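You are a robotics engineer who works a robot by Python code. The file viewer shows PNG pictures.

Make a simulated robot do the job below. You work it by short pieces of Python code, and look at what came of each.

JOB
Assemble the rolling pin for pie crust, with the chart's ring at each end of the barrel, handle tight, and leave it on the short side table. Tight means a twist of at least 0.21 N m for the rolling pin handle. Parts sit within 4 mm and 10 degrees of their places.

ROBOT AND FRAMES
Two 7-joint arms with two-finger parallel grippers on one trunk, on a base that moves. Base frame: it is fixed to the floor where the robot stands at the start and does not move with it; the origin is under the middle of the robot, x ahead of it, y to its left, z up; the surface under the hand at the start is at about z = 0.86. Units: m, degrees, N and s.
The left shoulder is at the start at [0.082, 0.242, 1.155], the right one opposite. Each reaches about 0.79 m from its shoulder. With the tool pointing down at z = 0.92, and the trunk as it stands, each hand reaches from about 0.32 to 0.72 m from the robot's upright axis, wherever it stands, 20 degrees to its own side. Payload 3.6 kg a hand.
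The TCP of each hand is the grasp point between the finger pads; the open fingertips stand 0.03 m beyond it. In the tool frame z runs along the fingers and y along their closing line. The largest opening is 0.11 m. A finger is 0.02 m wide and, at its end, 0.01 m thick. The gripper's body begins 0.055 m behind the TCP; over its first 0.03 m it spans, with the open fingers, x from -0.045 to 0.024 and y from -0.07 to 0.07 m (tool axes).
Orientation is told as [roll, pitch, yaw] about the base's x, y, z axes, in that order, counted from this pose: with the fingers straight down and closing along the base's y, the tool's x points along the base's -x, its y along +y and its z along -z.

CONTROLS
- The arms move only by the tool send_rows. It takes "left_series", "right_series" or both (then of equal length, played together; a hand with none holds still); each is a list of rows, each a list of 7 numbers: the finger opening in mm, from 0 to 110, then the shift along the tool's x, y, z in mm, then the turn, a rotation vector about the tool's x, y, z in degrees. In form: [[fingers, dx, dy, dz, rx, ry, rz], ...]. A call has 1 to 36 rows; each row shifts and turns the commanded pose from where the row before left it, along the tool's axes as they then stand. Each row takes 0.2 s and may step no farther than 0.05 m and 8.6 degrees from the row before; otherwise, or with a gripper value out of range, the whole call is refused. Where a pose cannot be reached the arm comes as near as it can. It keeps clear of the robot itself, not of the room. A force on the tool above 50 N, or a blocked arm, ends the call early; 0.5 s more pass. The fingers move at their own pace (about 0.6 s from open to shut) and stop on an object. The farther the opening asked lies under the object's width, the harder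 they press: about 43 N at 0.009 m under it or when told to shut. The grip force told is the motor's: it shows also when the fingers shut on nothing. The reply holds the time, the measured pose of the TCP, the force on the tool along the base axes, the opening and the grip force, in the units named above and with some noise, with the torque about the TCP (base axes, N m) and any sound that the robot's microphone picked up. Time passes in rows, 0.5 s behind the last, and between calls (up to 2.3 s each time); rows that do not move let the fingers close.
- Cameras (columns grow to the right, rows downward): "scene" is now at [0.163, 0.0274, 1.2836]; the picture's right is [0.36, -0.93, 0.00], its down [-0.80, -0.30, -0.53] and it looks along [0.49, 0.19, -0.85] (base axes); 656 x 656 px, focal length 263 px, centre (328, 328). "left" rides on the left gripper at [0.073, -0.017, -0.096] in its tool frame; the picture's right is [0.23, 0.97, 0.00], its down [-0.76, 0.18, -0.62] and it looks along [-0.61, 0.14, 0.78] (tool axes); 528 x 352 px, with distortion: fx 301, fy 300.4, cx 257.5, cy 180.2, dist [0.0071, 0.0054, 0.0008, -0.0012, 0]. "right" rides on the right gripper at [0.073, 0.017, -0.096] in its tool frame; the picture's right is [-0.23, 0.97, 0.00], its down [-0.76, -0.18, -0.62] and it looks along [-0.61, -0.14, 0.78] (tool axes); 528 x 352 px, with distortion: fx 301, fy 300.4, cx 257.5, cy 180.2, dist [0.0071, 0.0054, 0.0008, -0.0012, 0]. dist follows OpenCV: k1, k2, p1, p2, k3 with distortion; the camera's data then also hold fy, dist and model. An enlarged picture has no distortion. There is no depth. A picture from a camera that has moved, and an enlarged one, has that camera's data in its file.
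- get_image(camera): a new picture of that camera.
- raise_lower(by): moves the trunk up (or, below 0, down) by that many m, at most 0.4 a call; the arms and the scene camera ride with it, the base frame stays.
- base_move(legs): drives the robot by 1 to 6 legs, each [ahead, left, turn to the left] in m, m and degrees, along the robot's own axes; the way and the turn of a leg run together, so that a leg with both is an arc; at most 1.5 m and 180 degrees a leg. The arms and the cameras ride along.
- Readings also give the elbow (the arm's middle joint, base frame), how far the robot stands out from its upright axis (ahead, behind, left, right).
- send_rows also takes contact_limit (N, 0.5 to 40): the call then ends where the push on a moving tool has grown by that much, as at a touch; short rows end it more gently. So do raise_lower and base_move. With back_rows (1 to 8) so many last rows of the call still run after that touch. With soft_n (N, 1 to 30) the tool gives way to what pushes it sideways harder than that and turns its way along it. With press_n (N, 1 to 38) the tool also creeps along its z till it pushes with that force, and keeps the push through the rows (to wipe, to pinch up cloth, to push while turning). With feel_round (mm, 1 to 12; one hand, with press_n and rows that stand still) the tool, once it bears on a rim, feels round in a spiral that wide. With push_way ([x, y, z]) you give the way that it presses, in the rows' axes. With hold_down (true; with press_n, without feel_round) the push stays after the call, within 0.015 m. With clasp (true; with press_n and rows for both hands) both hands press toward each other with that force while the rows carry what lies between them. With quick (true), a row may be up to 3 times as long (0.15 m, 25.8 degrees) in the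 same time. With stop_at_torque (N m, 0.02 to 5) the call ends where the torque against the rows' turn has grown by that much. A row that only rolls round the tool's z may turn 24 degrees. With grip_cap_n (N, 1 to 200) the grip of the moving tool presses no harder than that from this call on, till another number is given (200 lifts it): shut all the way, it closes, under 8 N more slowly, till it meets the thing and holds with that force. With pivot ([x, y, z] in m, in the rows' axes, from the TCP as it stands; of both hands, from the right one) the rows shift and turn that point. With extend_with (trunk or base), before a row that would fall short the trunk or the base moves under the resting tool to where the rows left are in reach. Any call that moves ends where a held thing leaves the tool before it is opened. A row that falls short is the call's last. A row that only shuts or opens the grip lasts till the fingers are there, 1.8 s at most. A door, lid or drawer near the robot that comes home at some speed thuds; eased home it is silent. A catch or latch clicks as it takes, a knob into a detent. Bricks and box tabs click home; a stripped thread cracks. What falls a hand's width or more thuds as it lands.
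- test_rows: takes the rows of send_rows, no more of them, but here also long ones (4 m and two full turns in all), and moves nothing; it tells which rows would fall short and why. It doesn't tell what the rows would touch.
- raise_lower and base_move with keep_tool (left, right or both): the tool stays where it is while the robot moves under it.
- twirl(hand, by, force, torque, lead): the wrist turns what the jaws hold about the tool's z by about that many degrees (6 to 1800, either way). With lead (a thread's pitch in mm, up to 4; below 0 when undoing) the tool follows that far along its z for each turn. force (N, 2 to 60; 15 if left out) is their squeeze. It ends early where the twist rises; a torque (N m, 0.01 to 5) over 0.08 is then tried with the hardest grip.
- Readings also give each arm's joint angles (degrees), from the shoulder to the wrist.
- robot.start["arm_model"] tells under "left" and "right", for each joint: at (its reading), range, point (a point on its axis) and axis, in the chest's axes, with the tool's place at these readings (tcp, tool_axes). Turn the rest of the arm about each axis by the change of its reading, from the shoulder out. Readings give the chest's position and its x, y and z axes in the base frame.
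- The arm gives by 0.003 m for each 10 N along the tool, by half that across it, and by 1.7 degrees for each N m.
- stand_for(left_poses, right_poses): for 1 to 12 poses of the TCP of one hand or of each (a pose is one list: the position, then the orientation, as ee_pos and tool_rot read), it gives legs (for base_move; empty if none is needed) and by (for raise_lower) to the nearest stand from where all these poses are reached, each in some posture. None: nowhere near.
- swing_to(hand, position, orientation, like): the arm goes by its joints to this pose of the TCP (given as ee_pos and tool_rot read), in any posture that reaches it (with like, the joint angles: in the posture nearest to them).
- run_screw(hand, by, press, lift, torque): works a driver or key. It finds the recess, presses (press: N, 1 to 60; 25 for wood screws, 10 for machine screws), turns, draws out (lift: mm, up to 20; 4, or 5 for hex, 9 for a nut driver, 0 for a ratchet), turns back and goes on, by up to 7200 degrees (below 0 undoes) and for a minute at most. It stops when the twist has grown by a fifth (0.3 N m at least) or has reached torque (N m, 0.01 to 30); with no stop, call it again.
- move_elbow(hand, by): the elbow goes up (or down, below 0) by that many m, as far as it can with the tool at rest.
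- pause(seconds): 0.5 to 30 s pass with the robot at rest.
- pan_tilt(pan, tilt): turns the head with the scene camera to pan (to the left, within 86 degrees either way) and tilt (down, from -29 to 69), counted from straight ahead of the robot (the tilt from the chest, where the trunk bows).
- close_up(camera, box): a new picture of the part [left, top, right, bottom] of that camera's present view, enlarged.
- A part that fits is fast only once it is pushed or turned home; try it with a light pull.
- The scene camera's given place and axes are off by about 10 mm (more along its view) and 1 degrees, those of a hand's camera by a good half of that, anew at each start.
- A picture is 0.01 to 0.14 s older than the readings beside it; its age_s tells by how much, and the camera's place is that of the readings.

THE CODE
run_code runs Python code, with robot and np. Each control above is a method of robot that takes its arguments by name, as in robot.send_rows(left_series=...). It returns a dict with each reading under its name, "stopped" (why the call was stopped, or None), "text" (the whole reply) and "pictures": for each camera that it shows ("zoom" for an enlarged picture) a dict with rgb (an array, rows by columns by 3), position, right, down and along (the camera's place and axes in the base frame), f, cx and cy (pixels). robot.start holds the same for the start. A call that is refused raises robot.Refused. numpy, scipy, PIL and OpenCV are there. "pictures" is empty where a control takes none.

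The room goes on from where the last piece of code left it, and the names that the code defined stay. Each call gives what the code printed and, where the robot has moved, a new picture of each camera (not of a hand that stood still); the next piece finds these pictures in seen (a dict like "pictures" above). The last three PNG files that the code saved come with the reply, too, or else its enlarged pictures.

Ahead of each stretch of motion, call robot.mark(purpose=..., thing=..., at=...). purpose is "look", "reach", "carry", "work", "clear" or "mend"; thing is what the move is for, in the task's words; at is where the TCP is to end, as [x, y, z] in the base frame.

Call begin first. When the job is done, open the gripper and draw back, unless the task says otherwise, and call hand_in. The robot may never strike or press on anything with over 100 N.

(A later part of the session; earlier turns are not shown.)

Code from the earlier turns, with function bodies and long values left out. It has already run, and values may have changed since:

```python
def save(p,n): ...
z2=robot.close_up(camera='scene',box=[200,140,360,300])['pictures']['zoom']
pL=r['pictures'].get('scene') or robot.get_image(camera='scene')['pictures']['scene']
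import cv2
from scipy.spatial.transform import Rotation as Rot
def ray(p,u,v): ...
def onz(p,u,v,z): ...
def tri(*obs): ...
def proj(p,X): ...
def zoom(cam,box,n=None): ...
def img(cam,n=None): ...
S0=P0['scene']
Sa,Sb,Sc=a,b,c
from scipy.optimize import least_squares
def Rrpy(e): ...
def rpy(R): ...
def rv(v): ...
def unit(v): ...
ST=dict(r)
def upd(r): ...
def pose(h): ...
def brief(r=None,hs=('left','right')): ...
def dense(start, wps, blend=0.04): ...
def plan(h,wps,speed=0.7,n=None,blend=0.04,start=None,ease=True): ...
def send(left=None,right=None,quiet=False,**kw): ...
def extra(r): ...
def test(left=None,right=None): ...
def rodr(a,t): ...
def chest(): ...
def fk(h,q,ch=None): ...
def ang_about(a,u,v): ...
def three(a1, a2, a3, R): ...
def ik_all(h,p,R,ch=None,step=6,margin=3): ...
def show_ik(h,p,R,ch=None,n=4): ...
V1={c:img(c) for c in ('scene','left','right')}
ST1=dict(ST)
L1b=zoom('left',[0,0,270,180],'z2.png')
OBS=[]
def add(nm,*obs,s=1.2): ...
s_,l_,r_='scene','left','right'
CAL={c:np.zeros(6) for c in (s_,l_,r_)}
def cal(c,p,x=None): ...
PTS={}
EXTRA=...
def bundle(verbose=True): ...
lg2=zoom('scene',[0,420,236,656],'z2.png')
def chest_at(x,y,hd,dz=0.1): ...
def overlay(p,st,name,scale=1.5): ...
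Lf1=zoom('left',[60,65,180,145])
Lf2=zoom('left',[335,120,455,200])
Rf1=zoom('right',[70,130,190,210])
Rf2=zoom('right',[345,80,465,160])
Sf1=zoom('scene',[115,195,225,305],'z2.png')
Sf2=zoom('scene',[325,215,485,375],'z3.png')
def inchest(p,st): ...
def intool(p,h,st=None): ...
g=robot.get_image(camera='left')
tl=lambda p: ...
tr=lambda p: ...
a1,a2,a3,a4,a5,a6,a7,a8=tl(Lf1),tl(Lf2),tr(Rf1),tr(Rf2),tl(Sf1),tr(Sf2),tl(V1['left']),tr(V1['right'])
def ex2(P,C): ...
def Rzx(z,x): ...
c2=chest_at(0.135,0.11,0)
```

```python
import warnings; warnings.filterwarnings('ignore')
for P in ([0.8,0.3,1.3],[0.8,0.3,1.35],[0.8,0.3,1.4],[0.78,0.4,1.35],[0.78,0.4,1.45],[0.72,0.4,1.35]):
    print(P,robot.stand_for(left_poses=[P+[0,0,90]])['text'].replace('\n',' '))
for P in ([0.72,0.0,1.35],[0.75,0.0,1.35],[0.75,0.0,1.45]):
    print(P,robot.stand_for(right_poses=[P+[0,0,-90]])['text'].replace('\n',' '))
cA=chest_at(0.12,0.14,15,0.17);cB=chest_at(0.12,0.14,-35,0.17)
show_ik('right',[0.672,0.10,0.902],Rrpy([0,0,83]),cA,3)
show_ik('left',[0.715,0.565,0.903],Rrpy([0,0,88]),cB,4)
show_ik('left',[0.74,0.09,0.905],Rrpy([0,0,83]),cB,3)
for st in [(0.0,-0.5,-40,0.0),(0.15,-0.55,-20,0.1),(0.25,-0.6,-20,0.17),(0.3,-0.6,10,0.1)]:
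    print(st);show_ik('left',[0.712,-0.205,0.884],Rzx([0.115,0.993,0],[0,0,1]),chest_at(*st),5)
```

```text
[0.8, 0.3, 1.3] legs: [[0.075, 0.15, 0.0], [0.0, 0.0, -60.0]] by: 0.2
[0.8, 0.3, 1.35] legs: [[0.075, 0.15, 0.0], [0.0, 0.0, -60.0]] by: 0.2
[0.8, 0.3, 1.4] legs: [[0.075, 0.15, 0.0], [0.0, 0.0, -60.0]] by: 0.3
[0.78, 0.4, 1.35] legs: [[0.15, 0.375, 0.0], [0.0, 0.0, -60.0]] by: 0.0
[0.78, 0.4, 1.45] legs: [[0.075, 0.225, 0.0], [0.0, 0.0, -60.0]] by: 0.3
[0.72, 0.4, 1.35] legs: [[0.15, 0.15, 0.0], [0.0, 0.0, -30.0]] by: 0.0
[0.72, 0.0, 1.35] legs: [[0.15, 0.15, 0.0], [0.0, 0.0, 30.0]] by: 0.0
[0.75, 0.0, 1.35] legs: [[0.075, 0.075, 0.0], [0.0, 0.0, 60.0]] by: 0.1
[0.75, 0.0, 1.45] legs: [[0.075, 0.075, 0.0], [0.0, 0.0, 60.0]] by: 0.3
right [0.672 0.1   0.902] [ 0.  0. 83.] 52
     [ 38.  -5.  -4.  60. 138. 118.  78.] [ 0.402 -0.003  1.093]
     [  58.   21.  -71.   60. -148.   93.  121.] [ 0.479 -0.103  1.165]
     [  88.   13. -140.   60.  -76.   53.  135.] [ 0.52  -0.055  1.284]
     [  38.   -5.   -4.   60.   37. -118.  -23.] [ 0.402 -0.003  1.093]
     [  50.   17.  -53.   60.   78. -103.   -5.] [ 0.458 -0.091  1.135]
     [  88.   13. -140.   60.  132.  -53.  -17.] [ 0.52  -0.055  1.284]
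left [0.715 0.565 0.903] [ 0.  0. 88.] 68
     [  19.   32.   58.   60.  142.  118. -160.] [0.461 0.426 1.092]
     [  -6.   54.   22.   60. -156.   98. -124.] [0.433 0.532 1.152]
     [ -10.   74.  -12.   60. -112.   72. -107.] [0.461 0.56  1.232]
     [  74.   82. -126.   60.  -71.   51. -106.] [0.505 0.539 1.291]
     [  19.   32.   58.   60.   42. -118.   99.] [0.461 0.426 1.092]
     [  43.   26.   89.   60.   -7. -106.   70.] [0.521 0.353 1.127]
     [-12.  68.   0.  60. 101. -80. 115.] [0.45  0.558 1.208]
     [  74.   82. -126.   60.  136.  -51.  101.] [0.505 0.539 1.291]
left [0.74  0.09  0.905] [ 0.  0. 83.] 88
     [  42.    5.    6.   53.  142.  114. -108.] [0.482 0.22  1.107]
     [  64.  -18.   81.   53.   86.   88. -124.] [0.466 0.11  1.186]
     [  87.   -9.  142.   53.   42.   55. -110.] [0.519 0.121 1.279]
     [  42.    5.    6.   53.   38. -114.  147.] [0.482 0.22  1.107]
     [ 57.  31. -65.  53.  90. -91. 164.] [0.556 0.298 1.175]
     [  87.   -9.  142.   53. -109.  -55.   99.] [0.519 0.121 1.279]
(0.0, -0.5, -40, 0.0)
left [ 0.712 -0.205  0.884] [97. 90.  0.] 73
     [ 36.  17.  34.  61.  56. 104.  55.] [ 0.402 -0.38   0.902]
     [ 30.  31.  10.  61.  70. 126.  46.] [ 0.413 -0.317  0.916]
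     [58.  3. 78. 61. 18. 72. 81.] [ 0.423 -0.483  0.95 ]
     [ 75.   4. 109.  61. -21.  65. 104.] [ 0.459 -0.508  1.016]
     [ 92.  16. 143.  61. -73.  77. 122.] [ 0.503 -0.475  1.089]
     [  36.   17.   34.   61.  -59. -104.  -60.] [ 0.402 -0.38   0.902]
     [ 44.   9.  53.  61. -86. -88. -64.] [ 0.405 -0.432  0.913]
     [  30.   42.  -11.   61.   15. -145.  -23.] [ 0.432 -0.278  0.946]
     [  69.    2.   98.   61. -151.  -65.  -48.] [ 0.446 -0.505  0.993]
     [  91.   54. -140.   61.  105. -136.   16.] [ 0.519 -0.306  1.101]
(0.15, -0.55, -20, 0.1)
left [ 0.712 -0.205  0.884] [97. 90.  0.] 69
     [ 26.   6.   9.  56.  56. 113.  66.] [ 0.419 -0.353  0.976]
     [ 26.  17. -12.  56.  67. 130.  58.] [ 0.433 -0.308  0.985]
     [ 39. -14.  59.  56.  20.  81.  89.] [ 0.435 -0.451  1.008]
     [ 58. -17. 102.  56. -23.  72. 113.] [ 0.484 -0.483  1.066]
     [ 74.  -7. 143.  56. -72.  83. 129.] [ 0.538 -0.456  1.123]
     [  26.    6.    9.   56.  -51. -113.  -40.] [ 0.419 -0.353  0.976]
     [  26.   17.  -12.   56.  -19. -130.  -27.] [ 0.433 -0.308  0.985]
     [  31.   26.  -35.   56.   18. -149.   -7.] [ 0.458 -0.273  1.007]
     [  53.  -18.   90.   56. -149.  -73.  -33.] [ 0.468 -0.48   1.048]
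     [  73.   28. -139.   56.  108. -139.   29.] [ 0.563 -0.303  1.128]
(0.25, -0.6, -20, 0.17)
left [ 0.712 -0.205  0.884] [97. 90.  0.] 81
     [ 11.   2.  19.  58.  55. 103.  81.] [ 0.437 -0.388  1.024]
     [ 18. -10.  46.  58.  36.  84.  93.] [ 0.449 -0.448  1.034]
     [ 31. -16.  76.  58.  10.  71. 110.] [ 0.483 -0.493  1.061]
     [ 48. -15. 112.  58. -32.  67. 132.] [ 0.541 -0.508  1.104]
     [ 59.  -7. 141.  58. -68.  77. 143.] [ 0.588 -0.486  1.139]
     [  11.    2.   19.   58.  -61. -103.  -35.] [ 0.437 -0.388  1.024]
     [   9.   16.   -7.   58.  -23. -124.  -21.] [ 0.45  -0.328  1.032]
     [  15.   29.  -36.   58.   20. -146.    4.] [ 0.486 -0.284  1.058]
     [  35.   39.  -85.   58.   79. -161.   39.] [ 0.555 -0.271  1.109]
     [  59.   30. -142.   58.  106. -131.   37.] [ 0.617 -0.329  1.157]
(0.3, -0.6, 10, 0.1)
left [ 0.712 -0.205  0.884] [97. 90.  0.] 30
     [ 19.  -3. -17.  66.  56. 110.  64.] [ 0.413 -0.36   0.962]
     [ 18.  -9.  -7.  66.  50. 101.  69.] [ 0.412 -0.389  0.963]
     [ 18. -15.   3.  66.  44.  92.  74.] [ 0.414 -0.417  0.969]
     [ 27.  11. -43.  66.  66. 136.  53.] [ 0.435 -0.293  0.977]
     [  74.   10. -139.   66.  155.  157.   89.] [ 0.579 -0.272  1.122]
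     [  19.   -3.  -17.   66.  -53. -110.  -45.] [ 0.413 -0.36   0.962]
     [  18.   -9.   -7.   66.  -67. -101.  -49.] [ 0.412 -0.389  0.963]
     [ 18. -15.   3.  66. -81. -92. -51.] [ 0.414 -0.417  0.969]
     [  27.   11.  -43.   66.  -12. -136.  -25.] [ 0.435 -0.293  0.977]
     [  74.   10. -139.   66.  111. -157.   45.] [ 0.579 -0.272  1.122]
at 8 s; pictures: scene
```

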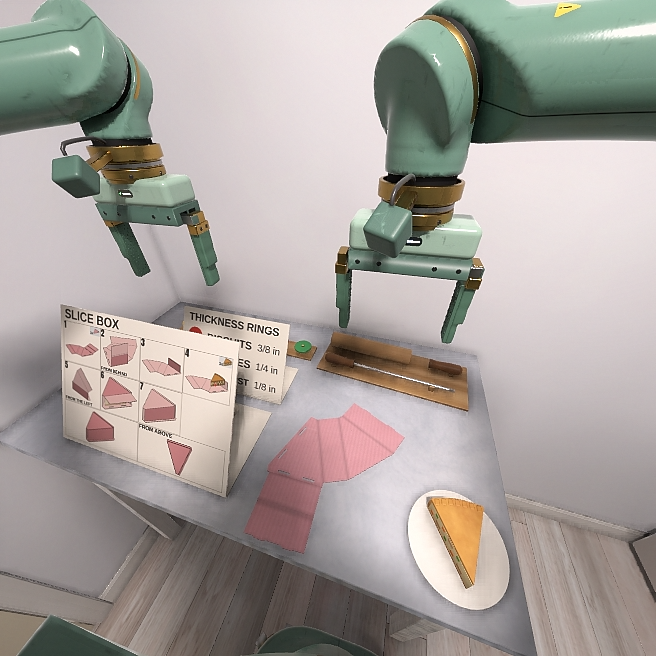

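```python
robot.mark(purpose='reach',thing='rod with fixed handle',at=[0.668,0.10,0.99])
r=upd(robot.base_move(legs=[[0.125,0.13,15]])); brief(r); extra(r); print(r['stands out'])
show_ik('right',[0.668,0.10,0.99],Rrpy([0,0,83.5]),None,8)
show_ik('right',[0.672,0.10,0.902],Rrpy([0,0,83.5]),None,8)
```

```text
t 10.0 stopped: None base [0.1041, 0.1424, 14.9] chest [0.141, 0.1523, 1.2576]
  left [0.4502, 0.5625, 1.2669] [-0.2, -0.1, 14.6] F [0.9, -0.2, -0.6] T [-0.03, -0.02, 0.01] open 0.11 0.1 
     q [142.1, 54.4, -115.7, 98.1, 160.8, -124.4, 83.7] elb [0.182, 0.6582, 1.3965]
  right [0.508, 0.2479, 1.2472] [-0.1, 0.1, 14.7] F [-0.4, -0.6, -0.1] T [-0.06, -0.01, 0.0] open 0.1098 0.1 
     q [129.3, 10.7, -98.8, 88.8, -91.4, 108.6, -139.6] elb [0.4804, -0.0412, 1.4253]
[0.486, 0.302, 0.557, 0.331]
right [0.668 0.1   0.99 ] [ 0.  0. 84.] 32
     [ 54.  17. -34.  83. 152. 157.  77.] [ 0.475 -0.087  1.073]
     [  69.   29.  -63.   83. -157.  124.  114.] [ 0.507 -0.137  1.144]
     [  78.   32.  -77.   83. -142.  112.  124.] [ 0.516 -0.146  1.178]
     [  87.   33.  -91.   83. -128.  101.  131.] [ 0.523 -0.148  1.215]
     [  96.   32. -105.   83. -114.   90.  136.] [ 0.527 -0.143  1.251]
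     [ 104.   29. -118.   83. -101.   80.  139.] [ 0.528 -0.13   1.286]
     [ 111.   25. -131.   83.  -88.   70.  139.] [ 0.526 -0.111  1.318]
     [ 117.   19. -142.   83.  -74.   61.  138.] [ 0.521 -0.087  1.345]
     [  54.   17.  -34.   83.  108. -157.   32.] [ 0.475 -0.087  1.073]
     [  59.   23.  -45.   83.  107. -143.   27.] [ 0.489 -0.112  1.098]
     [  66.   27.  -57.   83.  108. -130.   23.] [ 0.501 -0.131  1.127]
     [  78.   32.  -77.   83.  111. -112.   17.] [ 0.516 -0.146  1.178]
     [  87.   33.  -91.   83.  115. -101.   13.] [ 0.523 -0.148  1.215]
     [ 100.   31. -112.   83.  121.  -85.    6.] [ 0.528 -0.137  1.269]
     [ 108.   27. -125.   83.  127.  -75.    1.] [ 0.527 -0.121  1.302]
     [ 117.   19. -142.   83.  139.  -61.   -9.] [ 0.521 -0.087  1.345]
right [0.672 0.1   0.902] [ 0.  0. 84.] 51
     [ 41.  -4.  -5.  75. 124. 143.  62.] [ 0.411 -0.002  1.019]
     [ 42.   3. -15.  75. 137. 141.  71.] [ 0.424 -0.032  1.022]
     [ 41. -15.   9.  75. 108. 139.  52.] [0.395 0.045 1.027]
     [ 46.  12. -30.  75. 160. 134.  87.] [ 0.446 -0.073  1.039]
     [  70.   29.  -79.   75. -142.  100.  126.] [ 0.505 -0.132  1.138]
     [  82.   29.  -99.   75. -123.   86.  134.] [ 0.521 -0.129  1.185]
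     [  93.   26. -119.   75. -104.   71.  140.] [ 0.531 -0.112  1.23 ]
     [ 104.   16. -142.   75.  -76.   54.  140.] [ 0.533 -0.069  1.281]
     [  41.   -4.   -5.   75.   56. -143.   -6.] [ 0.411 -0.002  1.019]
     [  42.    3.  -15.   75.   67. -141.    1.] [ 0.424 -0.032  1.022]
     [  44.    9.  -25.   75.   75. -137.    5.] [ 0.439 -0.06   1.032]
     [  50.   18.  -41.   75.   85. -127.    8.] [ 0.462 -0.096  1.057]
     [  62.   27.  -65.   75.   95. -109.    8.] [ 0.492 -0.126  1.108]
     [ 78.  29. -92.  75. 104. -90.   5.] [ 0.517 -0.132  1.169]
     [  93.   26. -119.   75.  116.  -71.   -1.] [ 0.531 -0.112  1.23 ]
     [ 104.   16. -142.   75.  133.  -54.  -12.] [ 0.533 -0.069  1.281]
at 10 s; pictures: scene, right, left
```

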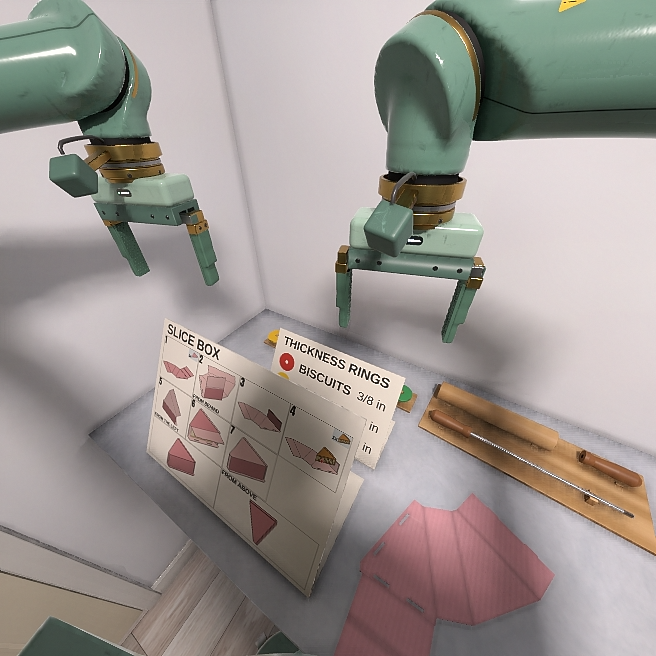

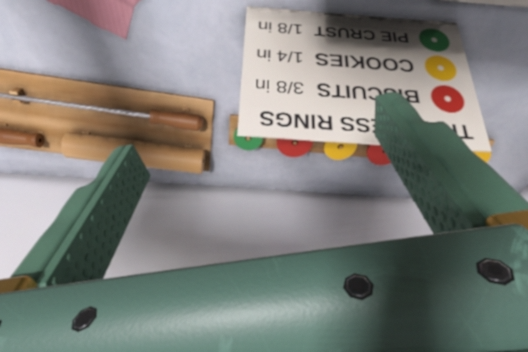

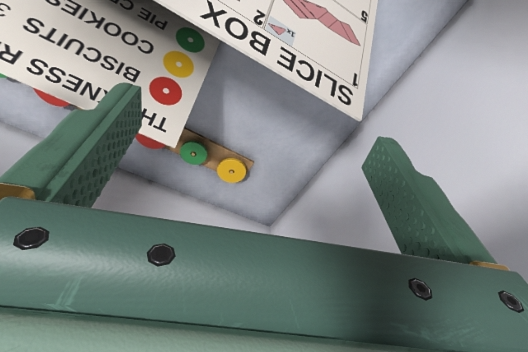

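```python
ST2=dict(ST);V2=dict(seen)
L2a=zoom('left',[140,110,300,217],'z1.png');R2a=zoom('right',[110,70,290,190],'z2.png');S2a=zoom('scene',[390,350,510,470],'z3.png')
def segd(P,a,b):
    a=np.array(a);b=np.array(b);t=np.clip((P-a)@(b-a)/((b-a)@(b-a)),0,1);return np.linalg.norm(P-a-t[:,None]*(b-a),axis=1)
def quad(a,b,c,n=25):
    a,b,c=map(np.array,(a,b,c));s=np.linspace(0,1,n);return (a+s[:,None,None]*(b-a)+s[None,:,None]*(c-a)).reshape(-1,3)
from scipy.spatial import cKDTree
CARDS=cKDTree(np.vstack([quad([0.437,0.248,1.127],[0.454,0.675,1.127],[0.288,0.257,0.86],45),quad([0.607,0.232,1.041],[0.615,0.528,1.041],[0.507,0.238,0.86],32)]))
def toolsph(h,t,R,op=0.11):
    sg=1 if h=='right' else -1;o=[]
    for s in(1,-1):
        for z in(.02,0,-.02,-.045): o.append((t+R@[0,s*(op/2+.007),z],.012))
    for y in(-.05,0,.05): o.append((t+R@[-.008,y,-.085],.04))
    o+=[(t+R@[.085,sg*.02,-.11],.03),(t+R@[0,0,-.135],.04),(t+R@[0,0,-.19],.06)]
    return o
def spheres(h,q,ch=None,op=0.11):
    t,R,pts,_=fk(h,q,ch);o=toolsph(h,t,R,op)+[(pts[3],.055),(pts[1],.07)]
    for s in np.linspace(.1,.9,7): o+=[(pts[1]+s*(pts[3]-pts[1]),.05),(pts[3]+s*(pts[5]-pts[3]),.045)]
    return o
def clear(o):
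    P=np.array([x[0] for x in o]);rad=np.array([x[1] for x in o])
    return dict(cards=round(float((CARDS.query(P)[0]-rad).min()),3),wall=round(float((0.826+0.035*P[:,1]-P[:,0]-rad).min()),3),lwall=round(float((0.84-P[:,1]-rad).min()),3),tab=round(float((P[:,2]-rad-0.86).min()),3))
def gap(o1,o2): return round(min(np.linalg.norm(a-b)-ra-rb for a,ra in o1 for b,rb in o2),3)
def near_ik(h,p,R,like,ch=None):
    so=ik_all(h,p,R,ch,step=3); return min(so,key=lambda s:np.linalg.norm(s[0]-like))[0] if so else None
def sim_swing(h,q1,n=9):
    q0=np.array(ST[h+'_joint angles']);oh='left' if h=='right' else 'right';oo=spheres(oh,ST[oh+'_joint angles'])
    for s in np.linspace(0,1,n):
        q=q0+s*(q1-q0);t,R,pts,_=fk(h,q);o=spheres(h,q);print(np.round(t,3),np.round(R[:,2],2),clear(o),gap(o,oo))
qh=near_ik('right',[0.665,0.09,1.05],Rrpy([0,0,83.5]),[105,30,-110,83,-110,90,137]);print(qh)
sim_swing('right',qh)
```

```text
[ 106.5688   33.6533 -110.007    87.1749 -106.986    91.7732  134.4858]
[0.506 0.248 1.249] [-0. -0. -1.] {'cards': 0.102, 'wall': 0.267, 'lwall': 0.501, 'tab': 0.326} 0.14
[0.533 0.236 1.231] [-0.    0.02 -1.  ] {'cards': 0.118, 'wall': 0.236, 'lwall': 0.522, 'tab': 0.326} 0.161
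[0.559 0.222 1.21 ] [-0.    0.03 -1.  ] {'cards': 0.098, 'wall': 0.188, 'lwall': 0.508, 'tab': 0.318} 0.155
[0.584 0.206 1.188] [-0.    0.04 -1.  ] {'cards': 0.089, 'wall': 0.16, 'lwall': 0.526, 'tab': 0.295} 0.207
[0.605 0.187 1.163] [-0.    0.04 -1.  ] {'cards': 0.102, 'wall': 0.127, 'lwall': 0.577, 'tab': 0.269} 0.255
[0.625 0.166 1.137] [ 0.    0.04 -1.  ] {'cards': 0.066, 'wall': 0.089, 'lwall': 0.59, 'tab': 0.242} 0.274
[0.642 0.143 1.109] [ 0.    0.03 -1.  ] {'cards': 0.072, 'wall': 0.088, 'lwall': 0.611, 'tab': 0.215} 0.318
[0.655 0.117 1.08 ] [ 0.    0.02 -1.  ] {'cards': 0.121, 'wall': 0.097, 'lwall': 0.652, 'tab': 0.187} 0.343
[0.665 0.09  1.05 ] [-0.  0. -1.] {'cards': 0.119, 'wall': 0.074, 'lwall': 0.69, 'tab': 0.158} 0.343
at 10 s; pictures: z1.png, z2.png, z3.png
```

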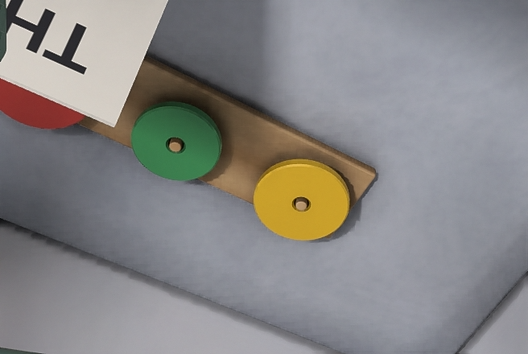

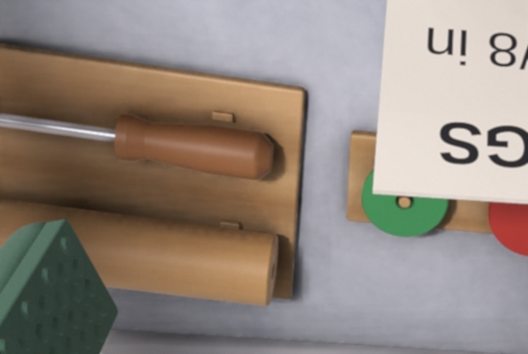

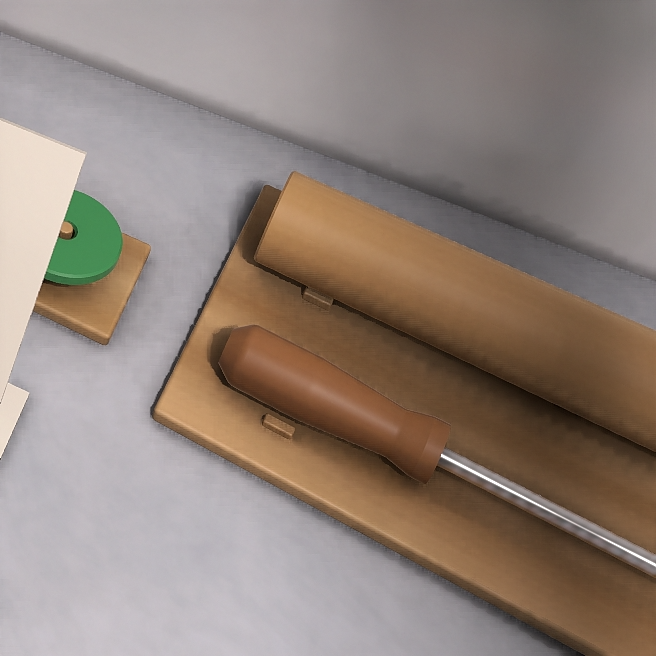

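```python
robot.mark(purpose='reach',thing='rod with fixed handle',at=[0.668,0.10,1.02])
r=upd(robot.swing_to(hand='right',position=[0.668,0.10,1.02],orientation=[0,0,83.5],like=list(map(float,qh)))); brief(r,['right']); extra(r)
ST3=dict(ST)
R3=img('right');R3a=zoom('right',[150,0,350,134],'z1.png')
```

```text
t 15.7 stopped: None base [0.1039, 0.142, 14.8] chest [0.1411, 0.1512, 1.2581]
  right [0.6688, 0.1013, 1.0197] [0.1, 0.0, 83.6] F [-1.0, 0.2, -0.7] T [0.02, 0.01, -0.01] open 0.1098 0.1 
     q [101.4, 31.5, -108.0, 84.2, -109.8, 90.5, 135.2] elb [0.5296, -0.145, 1.2818]
at 16 s; pictures: scene, right, z1.png
```

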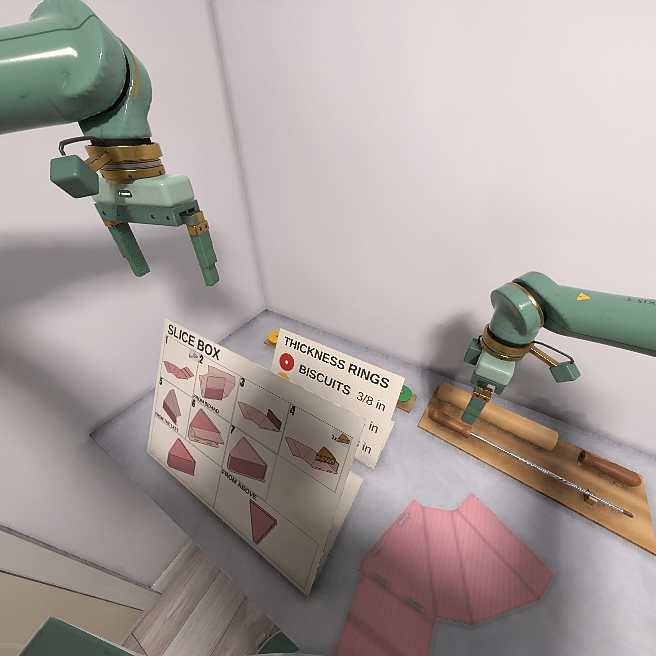

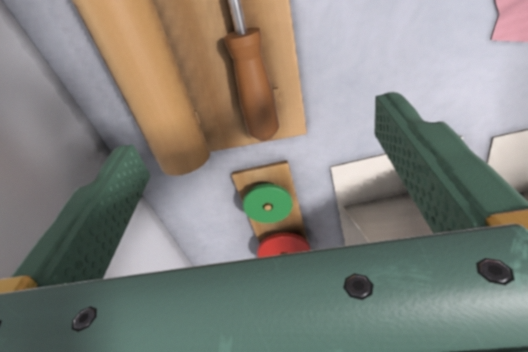

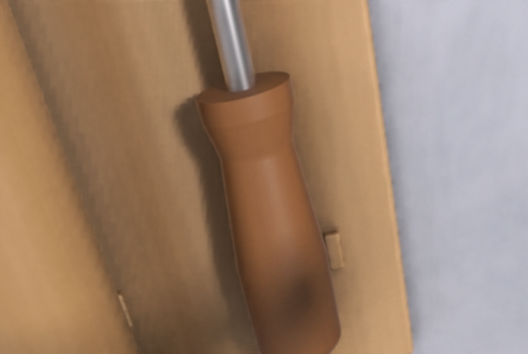

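```python
R3b=zoom('right',[150,110,350,244],'z1.png');R3c=zoom('right',[50,0,320,181],'z2.png')
S3a=zoom('scene',[520,410,656,546],'z3.png')
```

```text
at 16 s; pictures: z1.png, z2.png, z3.png
```

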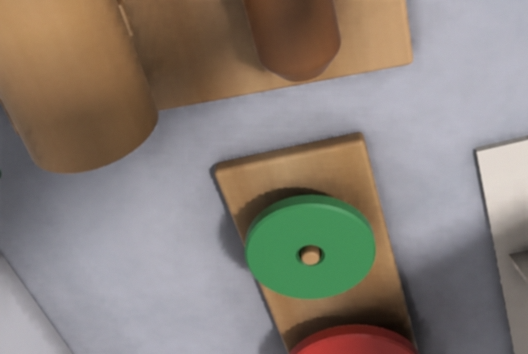

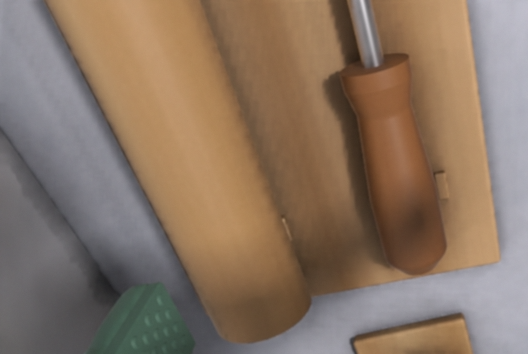

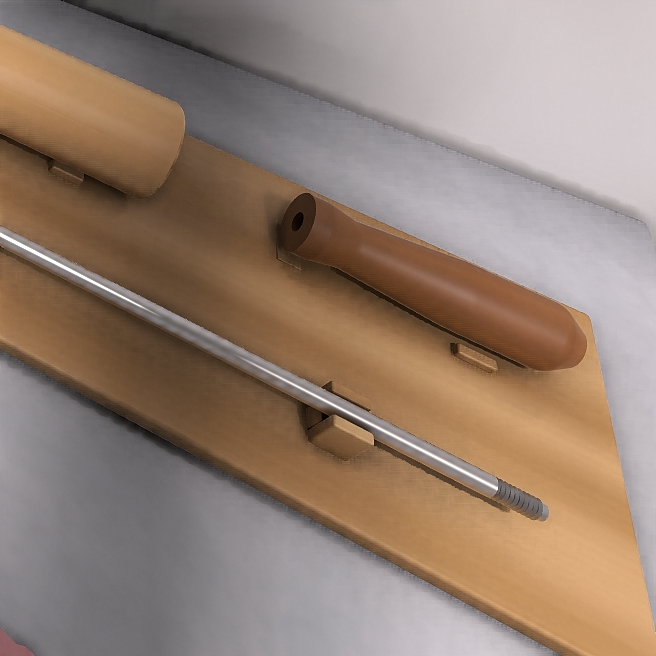

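```python
from scipy.sparse import lil_matrix
for o in OBS: o[2].setdefault('bs',None if o[0][0] in 'TS' else 0)
BS=1
def bundle(verbose=True):
    for o in OBS: o[2].setdefault('bs',BS)
    names=list(dict.fromkeys(o[0] for o in OBS))
    for n in names:
        if n not in PTS: PTS[n]=tri(*[(cal(o[1],o[2]),o[3],o[4]) for o in OBS if o[0]==n])[0]
    key=lambda p:tuple(np.round(p['position'],4))
    gs=list(dict.fromkeys(key(o[2]) for o in OBS)); bss=sorted({o[2]['bs'] for o in OBS if o[2]['bs'] not in (None,BS)})
    cs=list(CAL); sig={s_:[.008,.008,.012]+[.015]*3,l_:[.004,.004,.006]+[.008]*3,r_:[.004,.004,.006]+[.008]*3}
    n1=18+3*len(names);n2=n1+6*len(gs)
    def un(x): return {n:x[18+3*i:21+3*i] for i,n in enumerate(names)},{c:x[6*i:6*i+6] for i,c in enumerate(cs)}
    O=np.array([o[2]['position'] for o in OBS]);M=np.array([np.array([o[2]['right'],o[2]['down'],o[2]['along']]).T for o in OBS])
    D=np.array([M[i].T@ray(o[2],o[3],o[4])[1] for i,o in enumerate(OBS)]);xy=D[:,:2]/D[:,2:];w=np.array([o[2]['f']/o[5] for o in OBS])
    ip=[names.index(o[0]) for o in OBS];ic=[cs.index(o[1]) for o in OBS];ig=[gs.index(key(o[2])) for o in OBS];ib=[bss.index(o[2]['bs'])+1 if o[2]['bs'] in bss else 0 for o in OBS]
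    def f(x):
        P,C=un(x);G=x[n1:n2].reshape(-1,6);B=np.vstack([np.zeros(3),x[n2:].reshape(-1,3)])
        X=x[18:n1].reshape(-1,3)[ip];b=B[ib];X=X+np.c_[b[:,0]-b[:,2]*X[:,1],b[:,1]+b[:,2]*X[:,0],0*b[:,0]]
        E=x[:18].reshape(3,6)[ic]+G[ig];Y=Rot.from_rotvec(-E[:,3:]).apply(np.einsum('nij,ni->nj',M,X-O)-E[:,:3])
        out=list(((Y[:,:2]/Y[:,2:]-xy)*w[:,None]).ravel())
        for c in cs: out+=list(C[c]/sig[c])
        out+=list((G/([.0008]*3+[.002]*3)).ravel())+list((B[1:]/[.004,.004,.005]).ravel())
        for e in EXTRA: out+=list(e(P,C))
        return np.array(out)
    so=least_squares(f,np.concatenate([CAL[c] for c in cs]+[PTS[n] for n in names]+[np.zeros(6*len(gs)+3*len(bss))]),loss='soft_l1',x_scale=0.01,max_nfev=40)
    P,C=un(so.x);PTS.update(P);CAL.update(C); sd=np.sqrt(np.diag(np.linalg.pinv(so.jac.T@so.jac)));Ps,Cs=un(sd)
    print('rms',np.sqrt(np.mean(so.fun**2)),'drift',so.x[n2:])
    for c in cs: print(c,np.round(C[c][:3]*1000,1),np.round(np.degrees(C[c][3:]),2),'+-',np.round(Cs[c][:3]*1000,1),np.round(np.degrees(Cs[c][3:]),2))
    for n in names:
        if verbose is True or n in verbose: print(n,P[n],np.round(Ps[n]*1000,1))
    for i,o in enumerate(OBS):
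        e=so.fun[2*i:2*i+2]
        if np.linalg.norm(e)>2.5: print('  big',i,o[0],o[1],o[3:5],np.round(e*o[5],1))
add('peg1',(r_,R2a,404.5,202),(s_,S2a,66,228),(r_,R3b,310,257))
add('root',(r_,R2a,116,135),(s_,S2a,441,458),(r_,R3a,242,87),s=2)
add('bNL',(r_,R2a,305,90),(s_,S2a,154,412),(r_,R3b,411,64))
add('bFL',(r_,R2a,293,299),(s_,S2a,266,184),(l_,L1b,286,348))
add('chartTR',(r_,R2a,373,193),(s_,S2a,85,154))
add('chartTL',(l_,L2a,115,126),(s_,V2['scene'],280,328),(r_,V2['right'],490,151))
add('cfootF',(s_,S2a,28,392),(r_,R3b,476,150))
add('rbN',(r_,R2a,351,132),(s_,S2a,106,339),(r_,R3b,362,138),(s_,Sa,383,343),(s_,z2,524,369),s=2)
add('rbF',(r_,R2a,347,220),(s_,S2a,150,246),(r_,R3b,214,172),(s_,Sa,431,261),(s_,z2,561,311),s=2)
add('tip',(s_,S3a,547,515));add('bFR',(s_,S3a,590,316),s=2);add('hend',(s_,S3a,584,352),s=4)
add('pinkA',(s_,V2['scene'],472,493),(r_,V2['right'],126,38),(r_,R3,492,41));add('pinkB',(s_,V2['scene'],554,574))
EXTRA.append(lambda P,C:[(P['bFL'][2]-P['bNL'][2])/0.0005])
bundle([n for n in dict.fromkeys(o[0] for o in OBS) if n[0] not in 'TS'])
ax=unit(PTS['tip']-PTS['root']);print(ax,np.degrees(np.arctan2(-ax[1],-ax[0])),np.linalg.norm(PTS['tip']-PTS['root']))
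def prof(c,pts,A,ax):
    out=[]
    for u,v in pts:
        o,d=ray(c,u,v);n=unit(np.cross(ax,d));s=np.linalg.lstsq(np.c_[ax,-d],o-A,rcond=None)[0][0];out.append((round(s*1000,1),round(float((o-A)@n)*1000,1)))
    return np.array(out).tolist()
c=cal(r_,R3a);print(prof(c,[(194,98),(290,73),(201,122),(294,105),(220,162),(292,146),(231,230),(313,210),(247,305),(335,295),(213,30),(245,25)],PTS['root'],ax))
c=cal(s_,S2a);print(prof(c,[(450,424),(426,484),(406,409),(382,454),(340,373),(312,425),(260,326),(230,385),(236,330),(218,362),(560,505),(553,521)],PTS['root'],ax))
```

```text
rms 5.846309531302618 drift [-0.0002 -0.0015  0.0008]
scene [11.1 -1.9 -2.6] [-0.22  0.04  0.56] +- [1.  1.2 1.1] [0.15 0.12 0.09]
left [-2.   3.3  2.9] [ 0.11 -0.06  0.32] +- [0.9 1.  1. ] [0.2  0.14 0.13]
right [ 2.4 -1.9  4. ] [-0.05  0.23 -0.79] +- [0.9 0.9 1.1] [0.18 0.13 0.13]
pinkA [0.5549 0.0566 0.8603] [1.3 1.1 1.6]
pinkB [ 0.4925 -0.0681  0.8601] [1.5 1.2 1.8]
pinkC [ 0.4497 -0.0472  0.8603] [1.6 1.3 1.9]
chartTR [0.6086 0.2312 1.0371] [1.1 0.9 1.3]
chartTL [0.6194 0.5294 1.0361] [1.7 1.5 2. ]
cfootF [0.6305 0.2306 0.861 ] [1.1 1.1 1.6]
cfootN [0.5061 0.2348 0.8603] [1.3 1.3 1.8]
sfootF [0.4778 0.2454 0.8613] [1.3 1.3 1.8]
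sliceTR [0.4378 0.2471 1.1239] [1.3 1.2 1.3]
bNR [ 0.6007 -0.2152  0.864 ] [1.8 1.6 1.7]
bNL [0.6454 0.1814 0.864 ] [1.1 1.  1.6]
bFR [ 0.7492 -0.2331  0.864 ] [2.2 1.9 1.8]
tip [ 0.6382 -0.1848  0.881 ] [1.9 1.6 2. ]
root [0.6693 0.0772 0.8805] [1.3 1.  1.9]
peg1 [0.7023 0.2402 0.8867] [1.2 1.1 1.6]
hend [ 0.7119 -0.2109  0.8849] [4.1 2.7 3.9]
bFL [0.7944 0.1652 0.8639] [1.7 1.5 1.7]
rbN [0.6707 0.2078 0.8639] [1.3 1.2 1.9]
rbF [0.7301 0.2043 0.8644] [1.5 1.2 2. ]
  big 132 pinkA right (492, 41) [ -91.8 -111.1]
[-0.1177 -0.993   0.002 ] 83.23821528536874 0.2638530603024991
[[0.5, 13.7], [0.6, -12.8], [-5.8, 13.5], [-7.4, -12.2], [-17.2, 11.2], [-17.8, -9.5], [-36.8, 13.0], [-36.8, -11.9], [-61.3, 14.1], [-64.9, -13.7], [14.8, 4.5], [14.0, -3.8]]
[[-1.6, 13.0], [-1.1, -12.6], [-17.4, 10.4], [-18.9, -10.1], [-43.7, 11.4], [-45.5, -12.8], [-77.8, 14.0], [-79.1, -13.9], [-85.5, 7.9], [-86.8, -7.7], [41.5, 4.1], [41.4, -2.6]]
at 16 s; pictures: none, as the robot has not moved
```

```python
del OBS[132]
bundle(['root','tip','bNL','pinkA','peg1'])
ax=unit((PTS['tip']-PTS['root'])*[1,1,0]); G=PTS['root']-0.0215*ax; G[2]=0.8995; Rg=Rzx([0,0,-1],ax); print(G)
rows=plan('right',[(G+[0,0,0.07],Rg,46),(G,Rg,46)],speed=0.45)
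for x in rows: x[0]=46
robot.mark(purpose='reach',thing='rod with fixed handle',at=list(map(float,G)))
r=send(right=rows)
zoom('scene',[400,360,510,470],'z1.png');
```

```text
rms 0.44599392082914324 drift [-0.0007 -0.0005 -0.0005]
scene [11.2 -1.8 -2.6] [-0.2   0.04  0.54] +- [1.  1.2 1.1] [0.15 0.12 0.09]
left [-2.   3.3  2.9] [ 0.09 -0.07  0.3 ] +- [0.9 1.  1. ] [0.2  0.14 0.13]
right [ 2.6 -1.8  4.3] [-0.07  0.19 -0.74] +- [0.9 0.9 1. ] [0.18 0.13 0.13]
pinkA [0.5562 0.0558 0.8596] [1.3 1.1 1.6]
bNL [0.6455 0.1812 0.8645] [1.1 1.  1.6]
tip [ 0.6386 -0.1848  0.8817] [1.9 1.6 2. ]
root [0.6692 0.0772 0.8813] [1.2 1.  1.9]
peg1 [0.7024 0.24   0.887 ] [1.2 1.1 1.6]
[0.6716 0.0985 0.8995]
t 18.4 stopped: None base [0.1039, 0.142, 14.8] chest [0.1412, 0.1511, 1.2561]
  right [0.6709, 0.0982, 0.9002] [-0.2, -0.3, 83.1] F [-0.1, -0.2, -1.2] T [0.0, -0.02, 0.02] open 0.0461 0.1 
     q [88.5, 28.0, -110.5, 75.7, -112.0, 77.1, 138.6] elb [0.5259, -0.1241, 1.2119]
  >> right joints allow a turn about the tool's z of: [60.0, -310.0]
at 18 s; pictures: scene, right, z1.png
```

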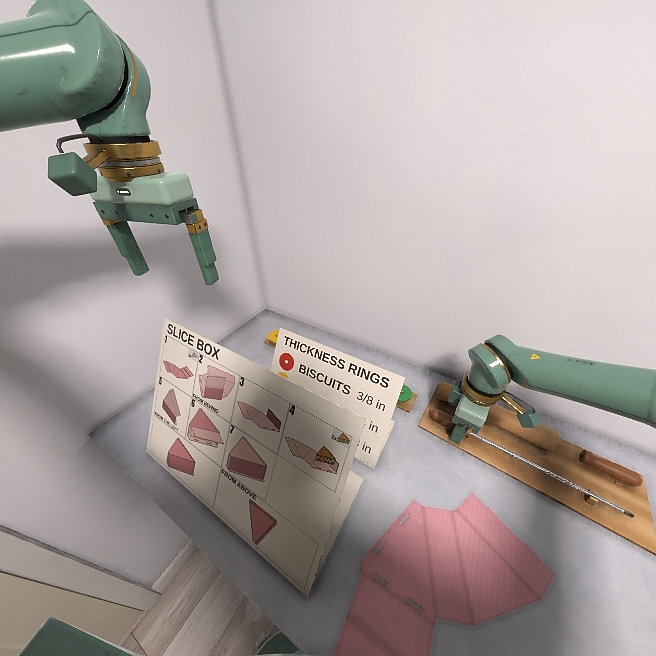

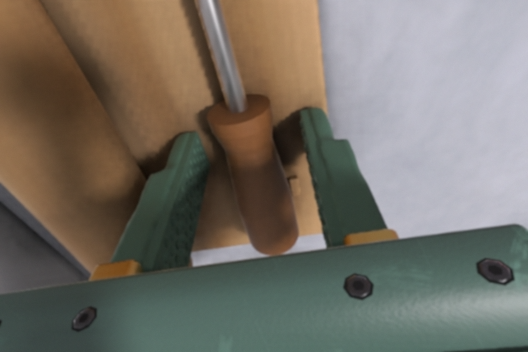

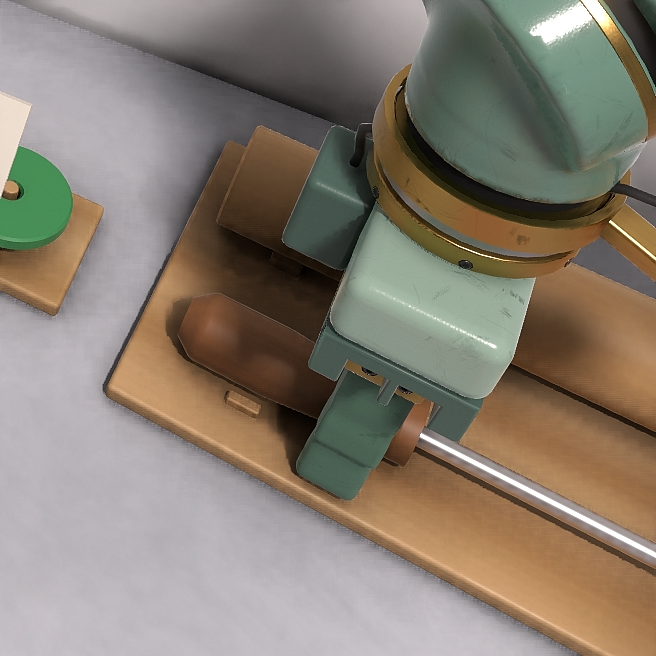

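```python
R4=seen['right'];ct=intool(cal(r_,R4),'right')
e=onz(ct,237,108,0.019);print(e,onz(ct,206,0,0.019))
robot.mark(purpose='reach',thing='rod with fixed handle',at=list(map(float,G)))
dy=float(np.clip(e[1]*1000,-2,2))
r=send(right=[[34,0,dy,1.0,0,0,0],[0,0,0,0,0,0,0],[0,0,0,0,0,0,0]])
p,R=pose('right')
robot.mark(purpose='carry',thing='rod with fixed handle',at=list(map(float,p+[-0.06,-0.03,0.11])))
r=send(right=plan('right',[(p+[0,0,0.06],R,0),(p+[-0.06,-0.03,0.11],R,0)],speed=0.45))
```

```text
[ 0.0224 -0.0021  0.019 ] [ 0.0601 -0.0022  0.019 ]
t 19.2 stopped: None base [0.1039, 0.142, 14.8] chest [0.1409, 0.1512, 1.2561]
  right [0.6706, 0.0958, 0.9] [-0.1, -0.3, 83.0] F [-3.3, -0.2, 1.0] T [0.01, 0.05, -0.09] open 0.0228 43.3 
     q [88.3, 27.8, -110.4, 75.0, -111.7, 77.2, 138.1] elb [0.5262, -0.1219, 1.2104]
  >> right joints allow a turn about the tool's z of: [60.0, -310.0]
t 20.7 stopped: stopped in row 6 (right hand): the held thing left the tool; the commanded pose is now the measured one base [0.1039, 0.142, 14.8] chest [0.141, 0.1508, 1.2561]
  right [0.6607, 0.0907, 0.9674] [-0.3, -0.4, 83.2] F [-0.8, 0.2, -0.7] T [0.02, 0.01, 0.0] open 0.0002 27.9 
     q [96.5, 32.6, -109.8, 85.6, -111.8, 83.7, 139.7] elb [0.5268, -0.1491, 1.251]
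  >> right joints allow a turn about the tool's z of: [60.0, -310.0]
  >> stopped in row 6 (right hand): the held thing left the tool; the commanded pose is now the measured one
at 21 s; pictures: scene, right
```

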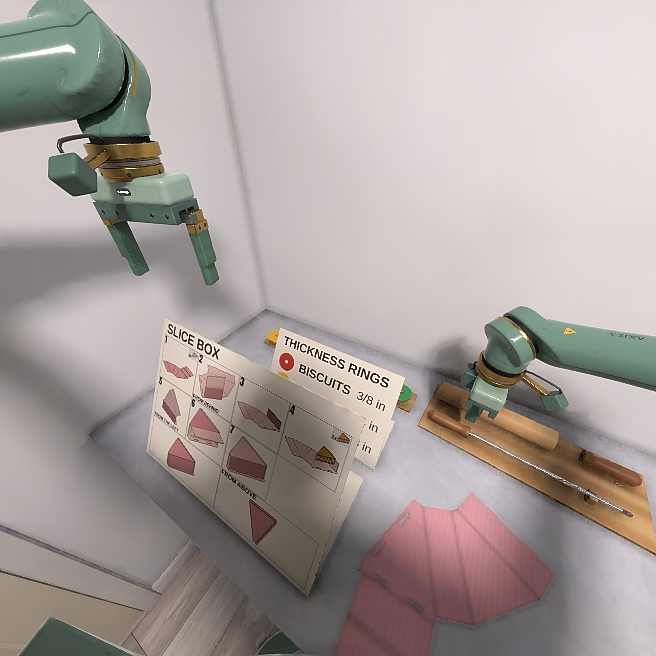

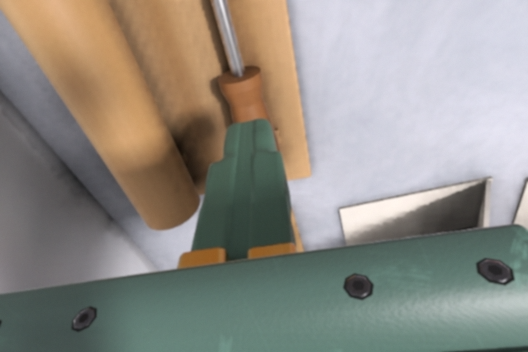

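```python
LOG=[]
def upd(r):
    LOG.append(r)
    for k,v in r.items():
        if k!='pictures': ST[k]=v
    return r
print(r['text']); print(r['pictures'].keys())
R5=seen['right'];ST5=dict(ST)
S5a=zoom('scene',[390,350,510,470],'z1.png');S5b=zoom('scene',[520,410,656,546],'z2.png');R5a=zoom('right',[170,40,320,140],'z3.png')
```

```text
t: 20.7
left_ee_pos: [0.4475, 0.559, 1.2702]
left_tool_rot: [0.1, -0.3, 14.7]
left_wrist_force: [-0.6, -0.3, -0.2]
left_wrist_torque: [0.0, -0.05, 0.01]
left_opening: 0.11
left_gripper_force: 0.0
left_joint angles: [142.3, 54.3, -115.7, 98.1, 161.0, -124.5, 83.8]
left_elbow: [0.1817, 0.6594, 1.3956]
right_ee_pos: [0.6607, 0.0907, 0.9674]
right_tool_rot: [-0.3, -0.4, 83.2]
right_wrist_force: [-0.8, 0.2, -0.7]
right_wrist_torque: [0.02, 0.01, 0.0]
right_opening: 0.0002
right_gripper_force: 27.9
right_joint angles: [96.5, 32.6, -109.8, 85.6, -111.8, 83.7, 139.7]
right_elbow: [0.5268, -0.1491, 1.251]
right joints allow a turn about the tool's z of: [60.0, -310.0]
trunk travel left (down, up): [-0.37, 0.393]
robot x, y, heading: [0.1039, 0.142, 14.8]
stands out: [0.582, 0.302, 0.554, 0.462]
chest position: [0.141, 0.1508, 1.2561]
chest axes: [[0.9638, 0.2501, -0.0924], [-0.2512, 0.9679, 0.0002], [0.0895, 0.023, 0.9957]]
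head pan, tilt: [14.9, 38.0]
stopped in row 6 (right hand): the held thing left the tool; the commanded pose is now the measured one
dict_keys([])
at 21 s; pictures: z1.png, z2.png, z3.png
```

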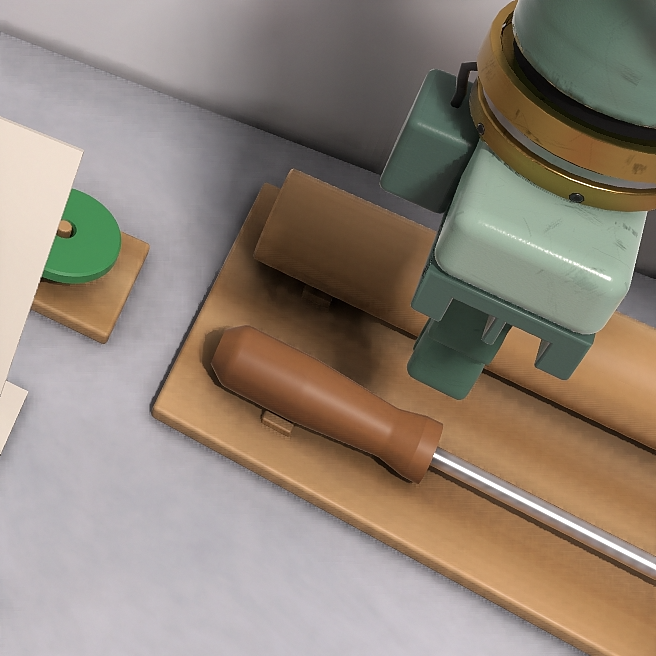

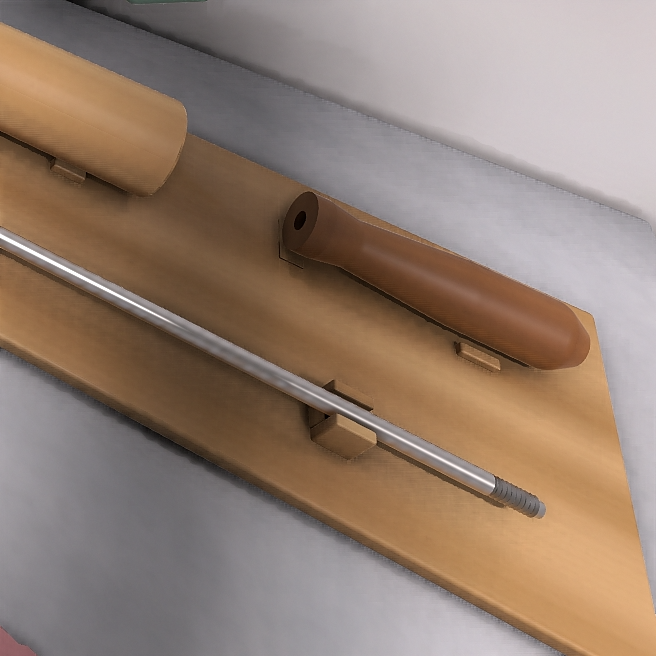

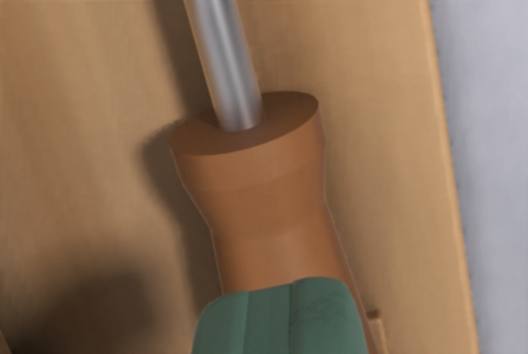

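```python
def crop(p,box,k,n=None):
    l,t,rr,b=box;q=dict(p);q['rgb']=cv2.resize(np.ascontiguousarray(p['rgb'][t:b,l:rr]).astype(np.uint8),None,fx=k,fy=k,interpolation=cv2.INTER_CUBIC)
    q['f']=p['f']*k;q['fy']=p.get('fy',p['f'])*k;q['cx']=(p['cx']-l)*k;q['cy']=(p['cy']-t)*k
    if n: save(q,n)
    return q
R4c=crop(R4,[160,60,360,270],4,'z1.png')
for st in (ST1,ST2,ST3,ST5):
    for h in ('left','right'):
        t,R,_,_=fk(h,st[h+'_joint angles'],(np.array(st['chest position']),np.array(st['chest axes']).T));print(h,np.round((np.array(st[h+'_ee_pos'])-t)*1000,1),np.round(st[h+'_tool_rot']-rpy(R),2),t)
for p,st in ((R3,ST3),(R5,ST5),(R5a,ST5),(R2a,ST2)): print(intool(p,'right',st)['position'],p['position'])
print(R4['position'])
```

```text
left [ 1.2  0.7 -0.3] [-0.15  0.06 -0.07] [0.4338 0.3181 1.2673]
right [ 1.3  2.  -0.6] [0.07 0.11 0.16] [0.4115 0.0004 1.2484]
left [ 2.5  1.1 -1.3] [-0.15  0.01 -0.13] [0.4477 0.5614 1.2682]
right [ 2.4 -0.  -1.7] [ 0.05 -0.05  0.12] [0.5056 0.2479 1.2489]
left [-0.1 -0.4  0.8] [ 0.04 -0.13  0.02] [0.448  0.5598 1.2691]
right [ 0.2  0.7 -1.4] [0.05 0.05 0.03] [0.6686 0.1006 1.0211]
left [-0.1  0.1  1. ] [ 0.04 -0.06  0.05] [0.4476 0.5589 1.2692]
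right [-0.1 -0.9 -0.7] [ 0.06 -0.04  0.01] [0.6608 0.0916 0.9681]
[ 0.0731  0.017  -0.0967] [0.6439 0.0305 1.1164]
[ 0.0709  0.0163 -0.097 ] [0.6355 0.0216 1.0638]
[ 0.0709  0.0163 -0.097 ] [0.6355 0.0216 1.0638]
[ 0.0719  0.018  -0.0952] [0.434  0.2473 1.3425]
[0.6466 0.0273 0.9958]
at 21 s; pictures: z1.png
```

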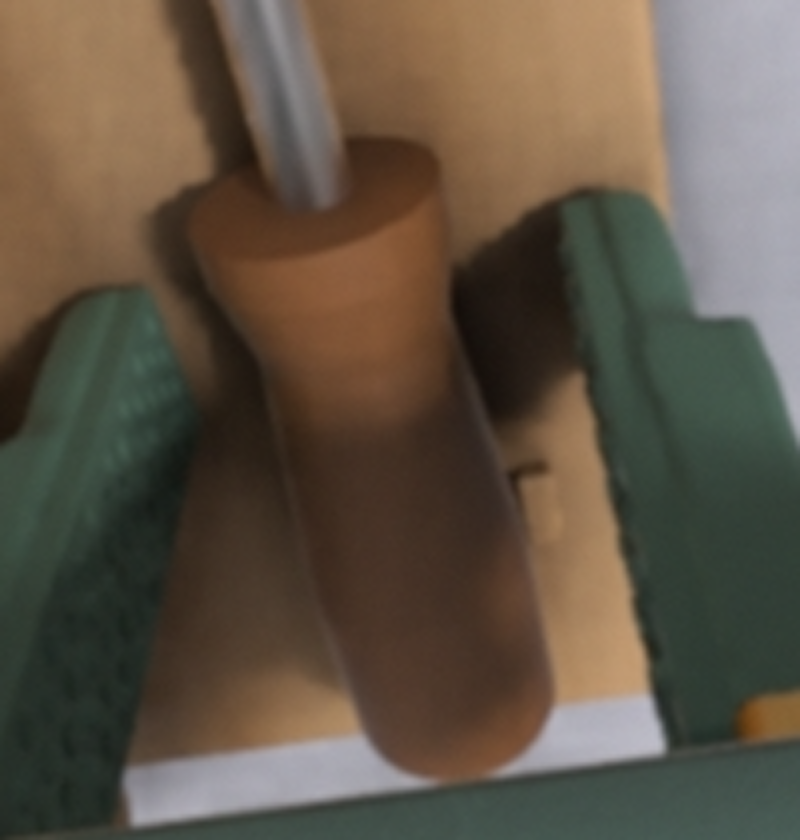

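```python
for zc in (0.872,0.876,0.880,0.884):
    out=[]
    for p,a,b in ((R3a,(194,99),(290,74)),(R5a,(170,141),(319,102)),(R4c,(190,228),(439,162))):
        c=cal(r_,p);A=onz(c,*a,zc);B=onz(c,*b,zc);out.append((round(abs(np.cross(A-B,ax)[2])*1000,2),np.round((A+B)/2,4)[:2]))
    print(zc,out)
for zc in (0.872,0.876,0.880,0.884):
    print(zc,onz(cal(s_,S2a),441,458,zc),onz(cal(s_,S5a),434,458,zc),onz(cal(r_,R2a),116,135,zc))
print('chock',tri((cal(r_,R3a),338,233),(cal(r_,R4c),551,470),(cal(r_,R5a),381,318)),tri((cal(r_,R3a),338,233),(cal(r_,R4c),551,470),(cal(r_,R5a),381,318),(cal(s_,S2a),292,433),(cal(r_,R2a),213,113)))
ct=intool(cal(r_,R5a),'right',ST5);print(proj(ct,[0.01,0,0.03]),proj(cal(s_,S5a),pose('right')[0]+pose('right')[1]@[0.01,0.01,0.03]),proj(cal(s_,S5a),pose('right')[0]+pose('right')[1]@[-0.01,0.01,0.03]))
```

```text
0.872 [(np.float64(27.6), array([0.6709, 0.0789])), (np.float64(27.54), array([0.6679, 0.0823])), (np.float64(27.98), array([0.6723, 0.0802]))]
0.876 [(np.float64(27.14), array([0.6704, 0.0781])), (np.float64(26.95), array([0.6672, 0.0811])), (np.float64(27.04), array([0.6713, 0.0785]))]
0.88 [(np.float64(26.68), array([0.6699, 0.0773])), (np.float64(26.36), array([0.6665, 0.0798])), (np.float64(26.1), array([0.6704, 0.0768]))]
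0.884 [(np.float64(26.22), array([0.6694, 0.0765])), (np.float64(25.77), array([0.6657, 0.0785])), (np.float64(25.16), array([0.6695, 0.0751]))]
0.872 [0.6754 0.0753 0.872 ] [0.6729 0.0753 0.872 ] [0.6741 0.0727 0.872 ]
0.876 [0.6723 0.0761 0.876 ] [0.6698 0.0762 0.876 ] [0.6721 0.0742 0.876 ]
0.88 [0.6692 0.077  0.88  ] [0.6667 0.0771 0.88  ] [0.67   0.0757 0.88  ]
0.884 [0.6661 0.0779 0.884 ] [0.6636 0.0779 0.884 ] [0.668  0.0772 0.884 ]
chock (array([0.6578, 0.1309, 0.8651]), [0.0005, 0.0007, 0.001]) (array([0.6581, 0.1291, 0.8693]), [0.0007, 0.0015, 0.0015, 0.0014, 0.0013])
[271.1182 273.7463] [464.325  405.6962] [407.2093 377.2191]
at 21 s; pictures: none, as the robot has not moved
```

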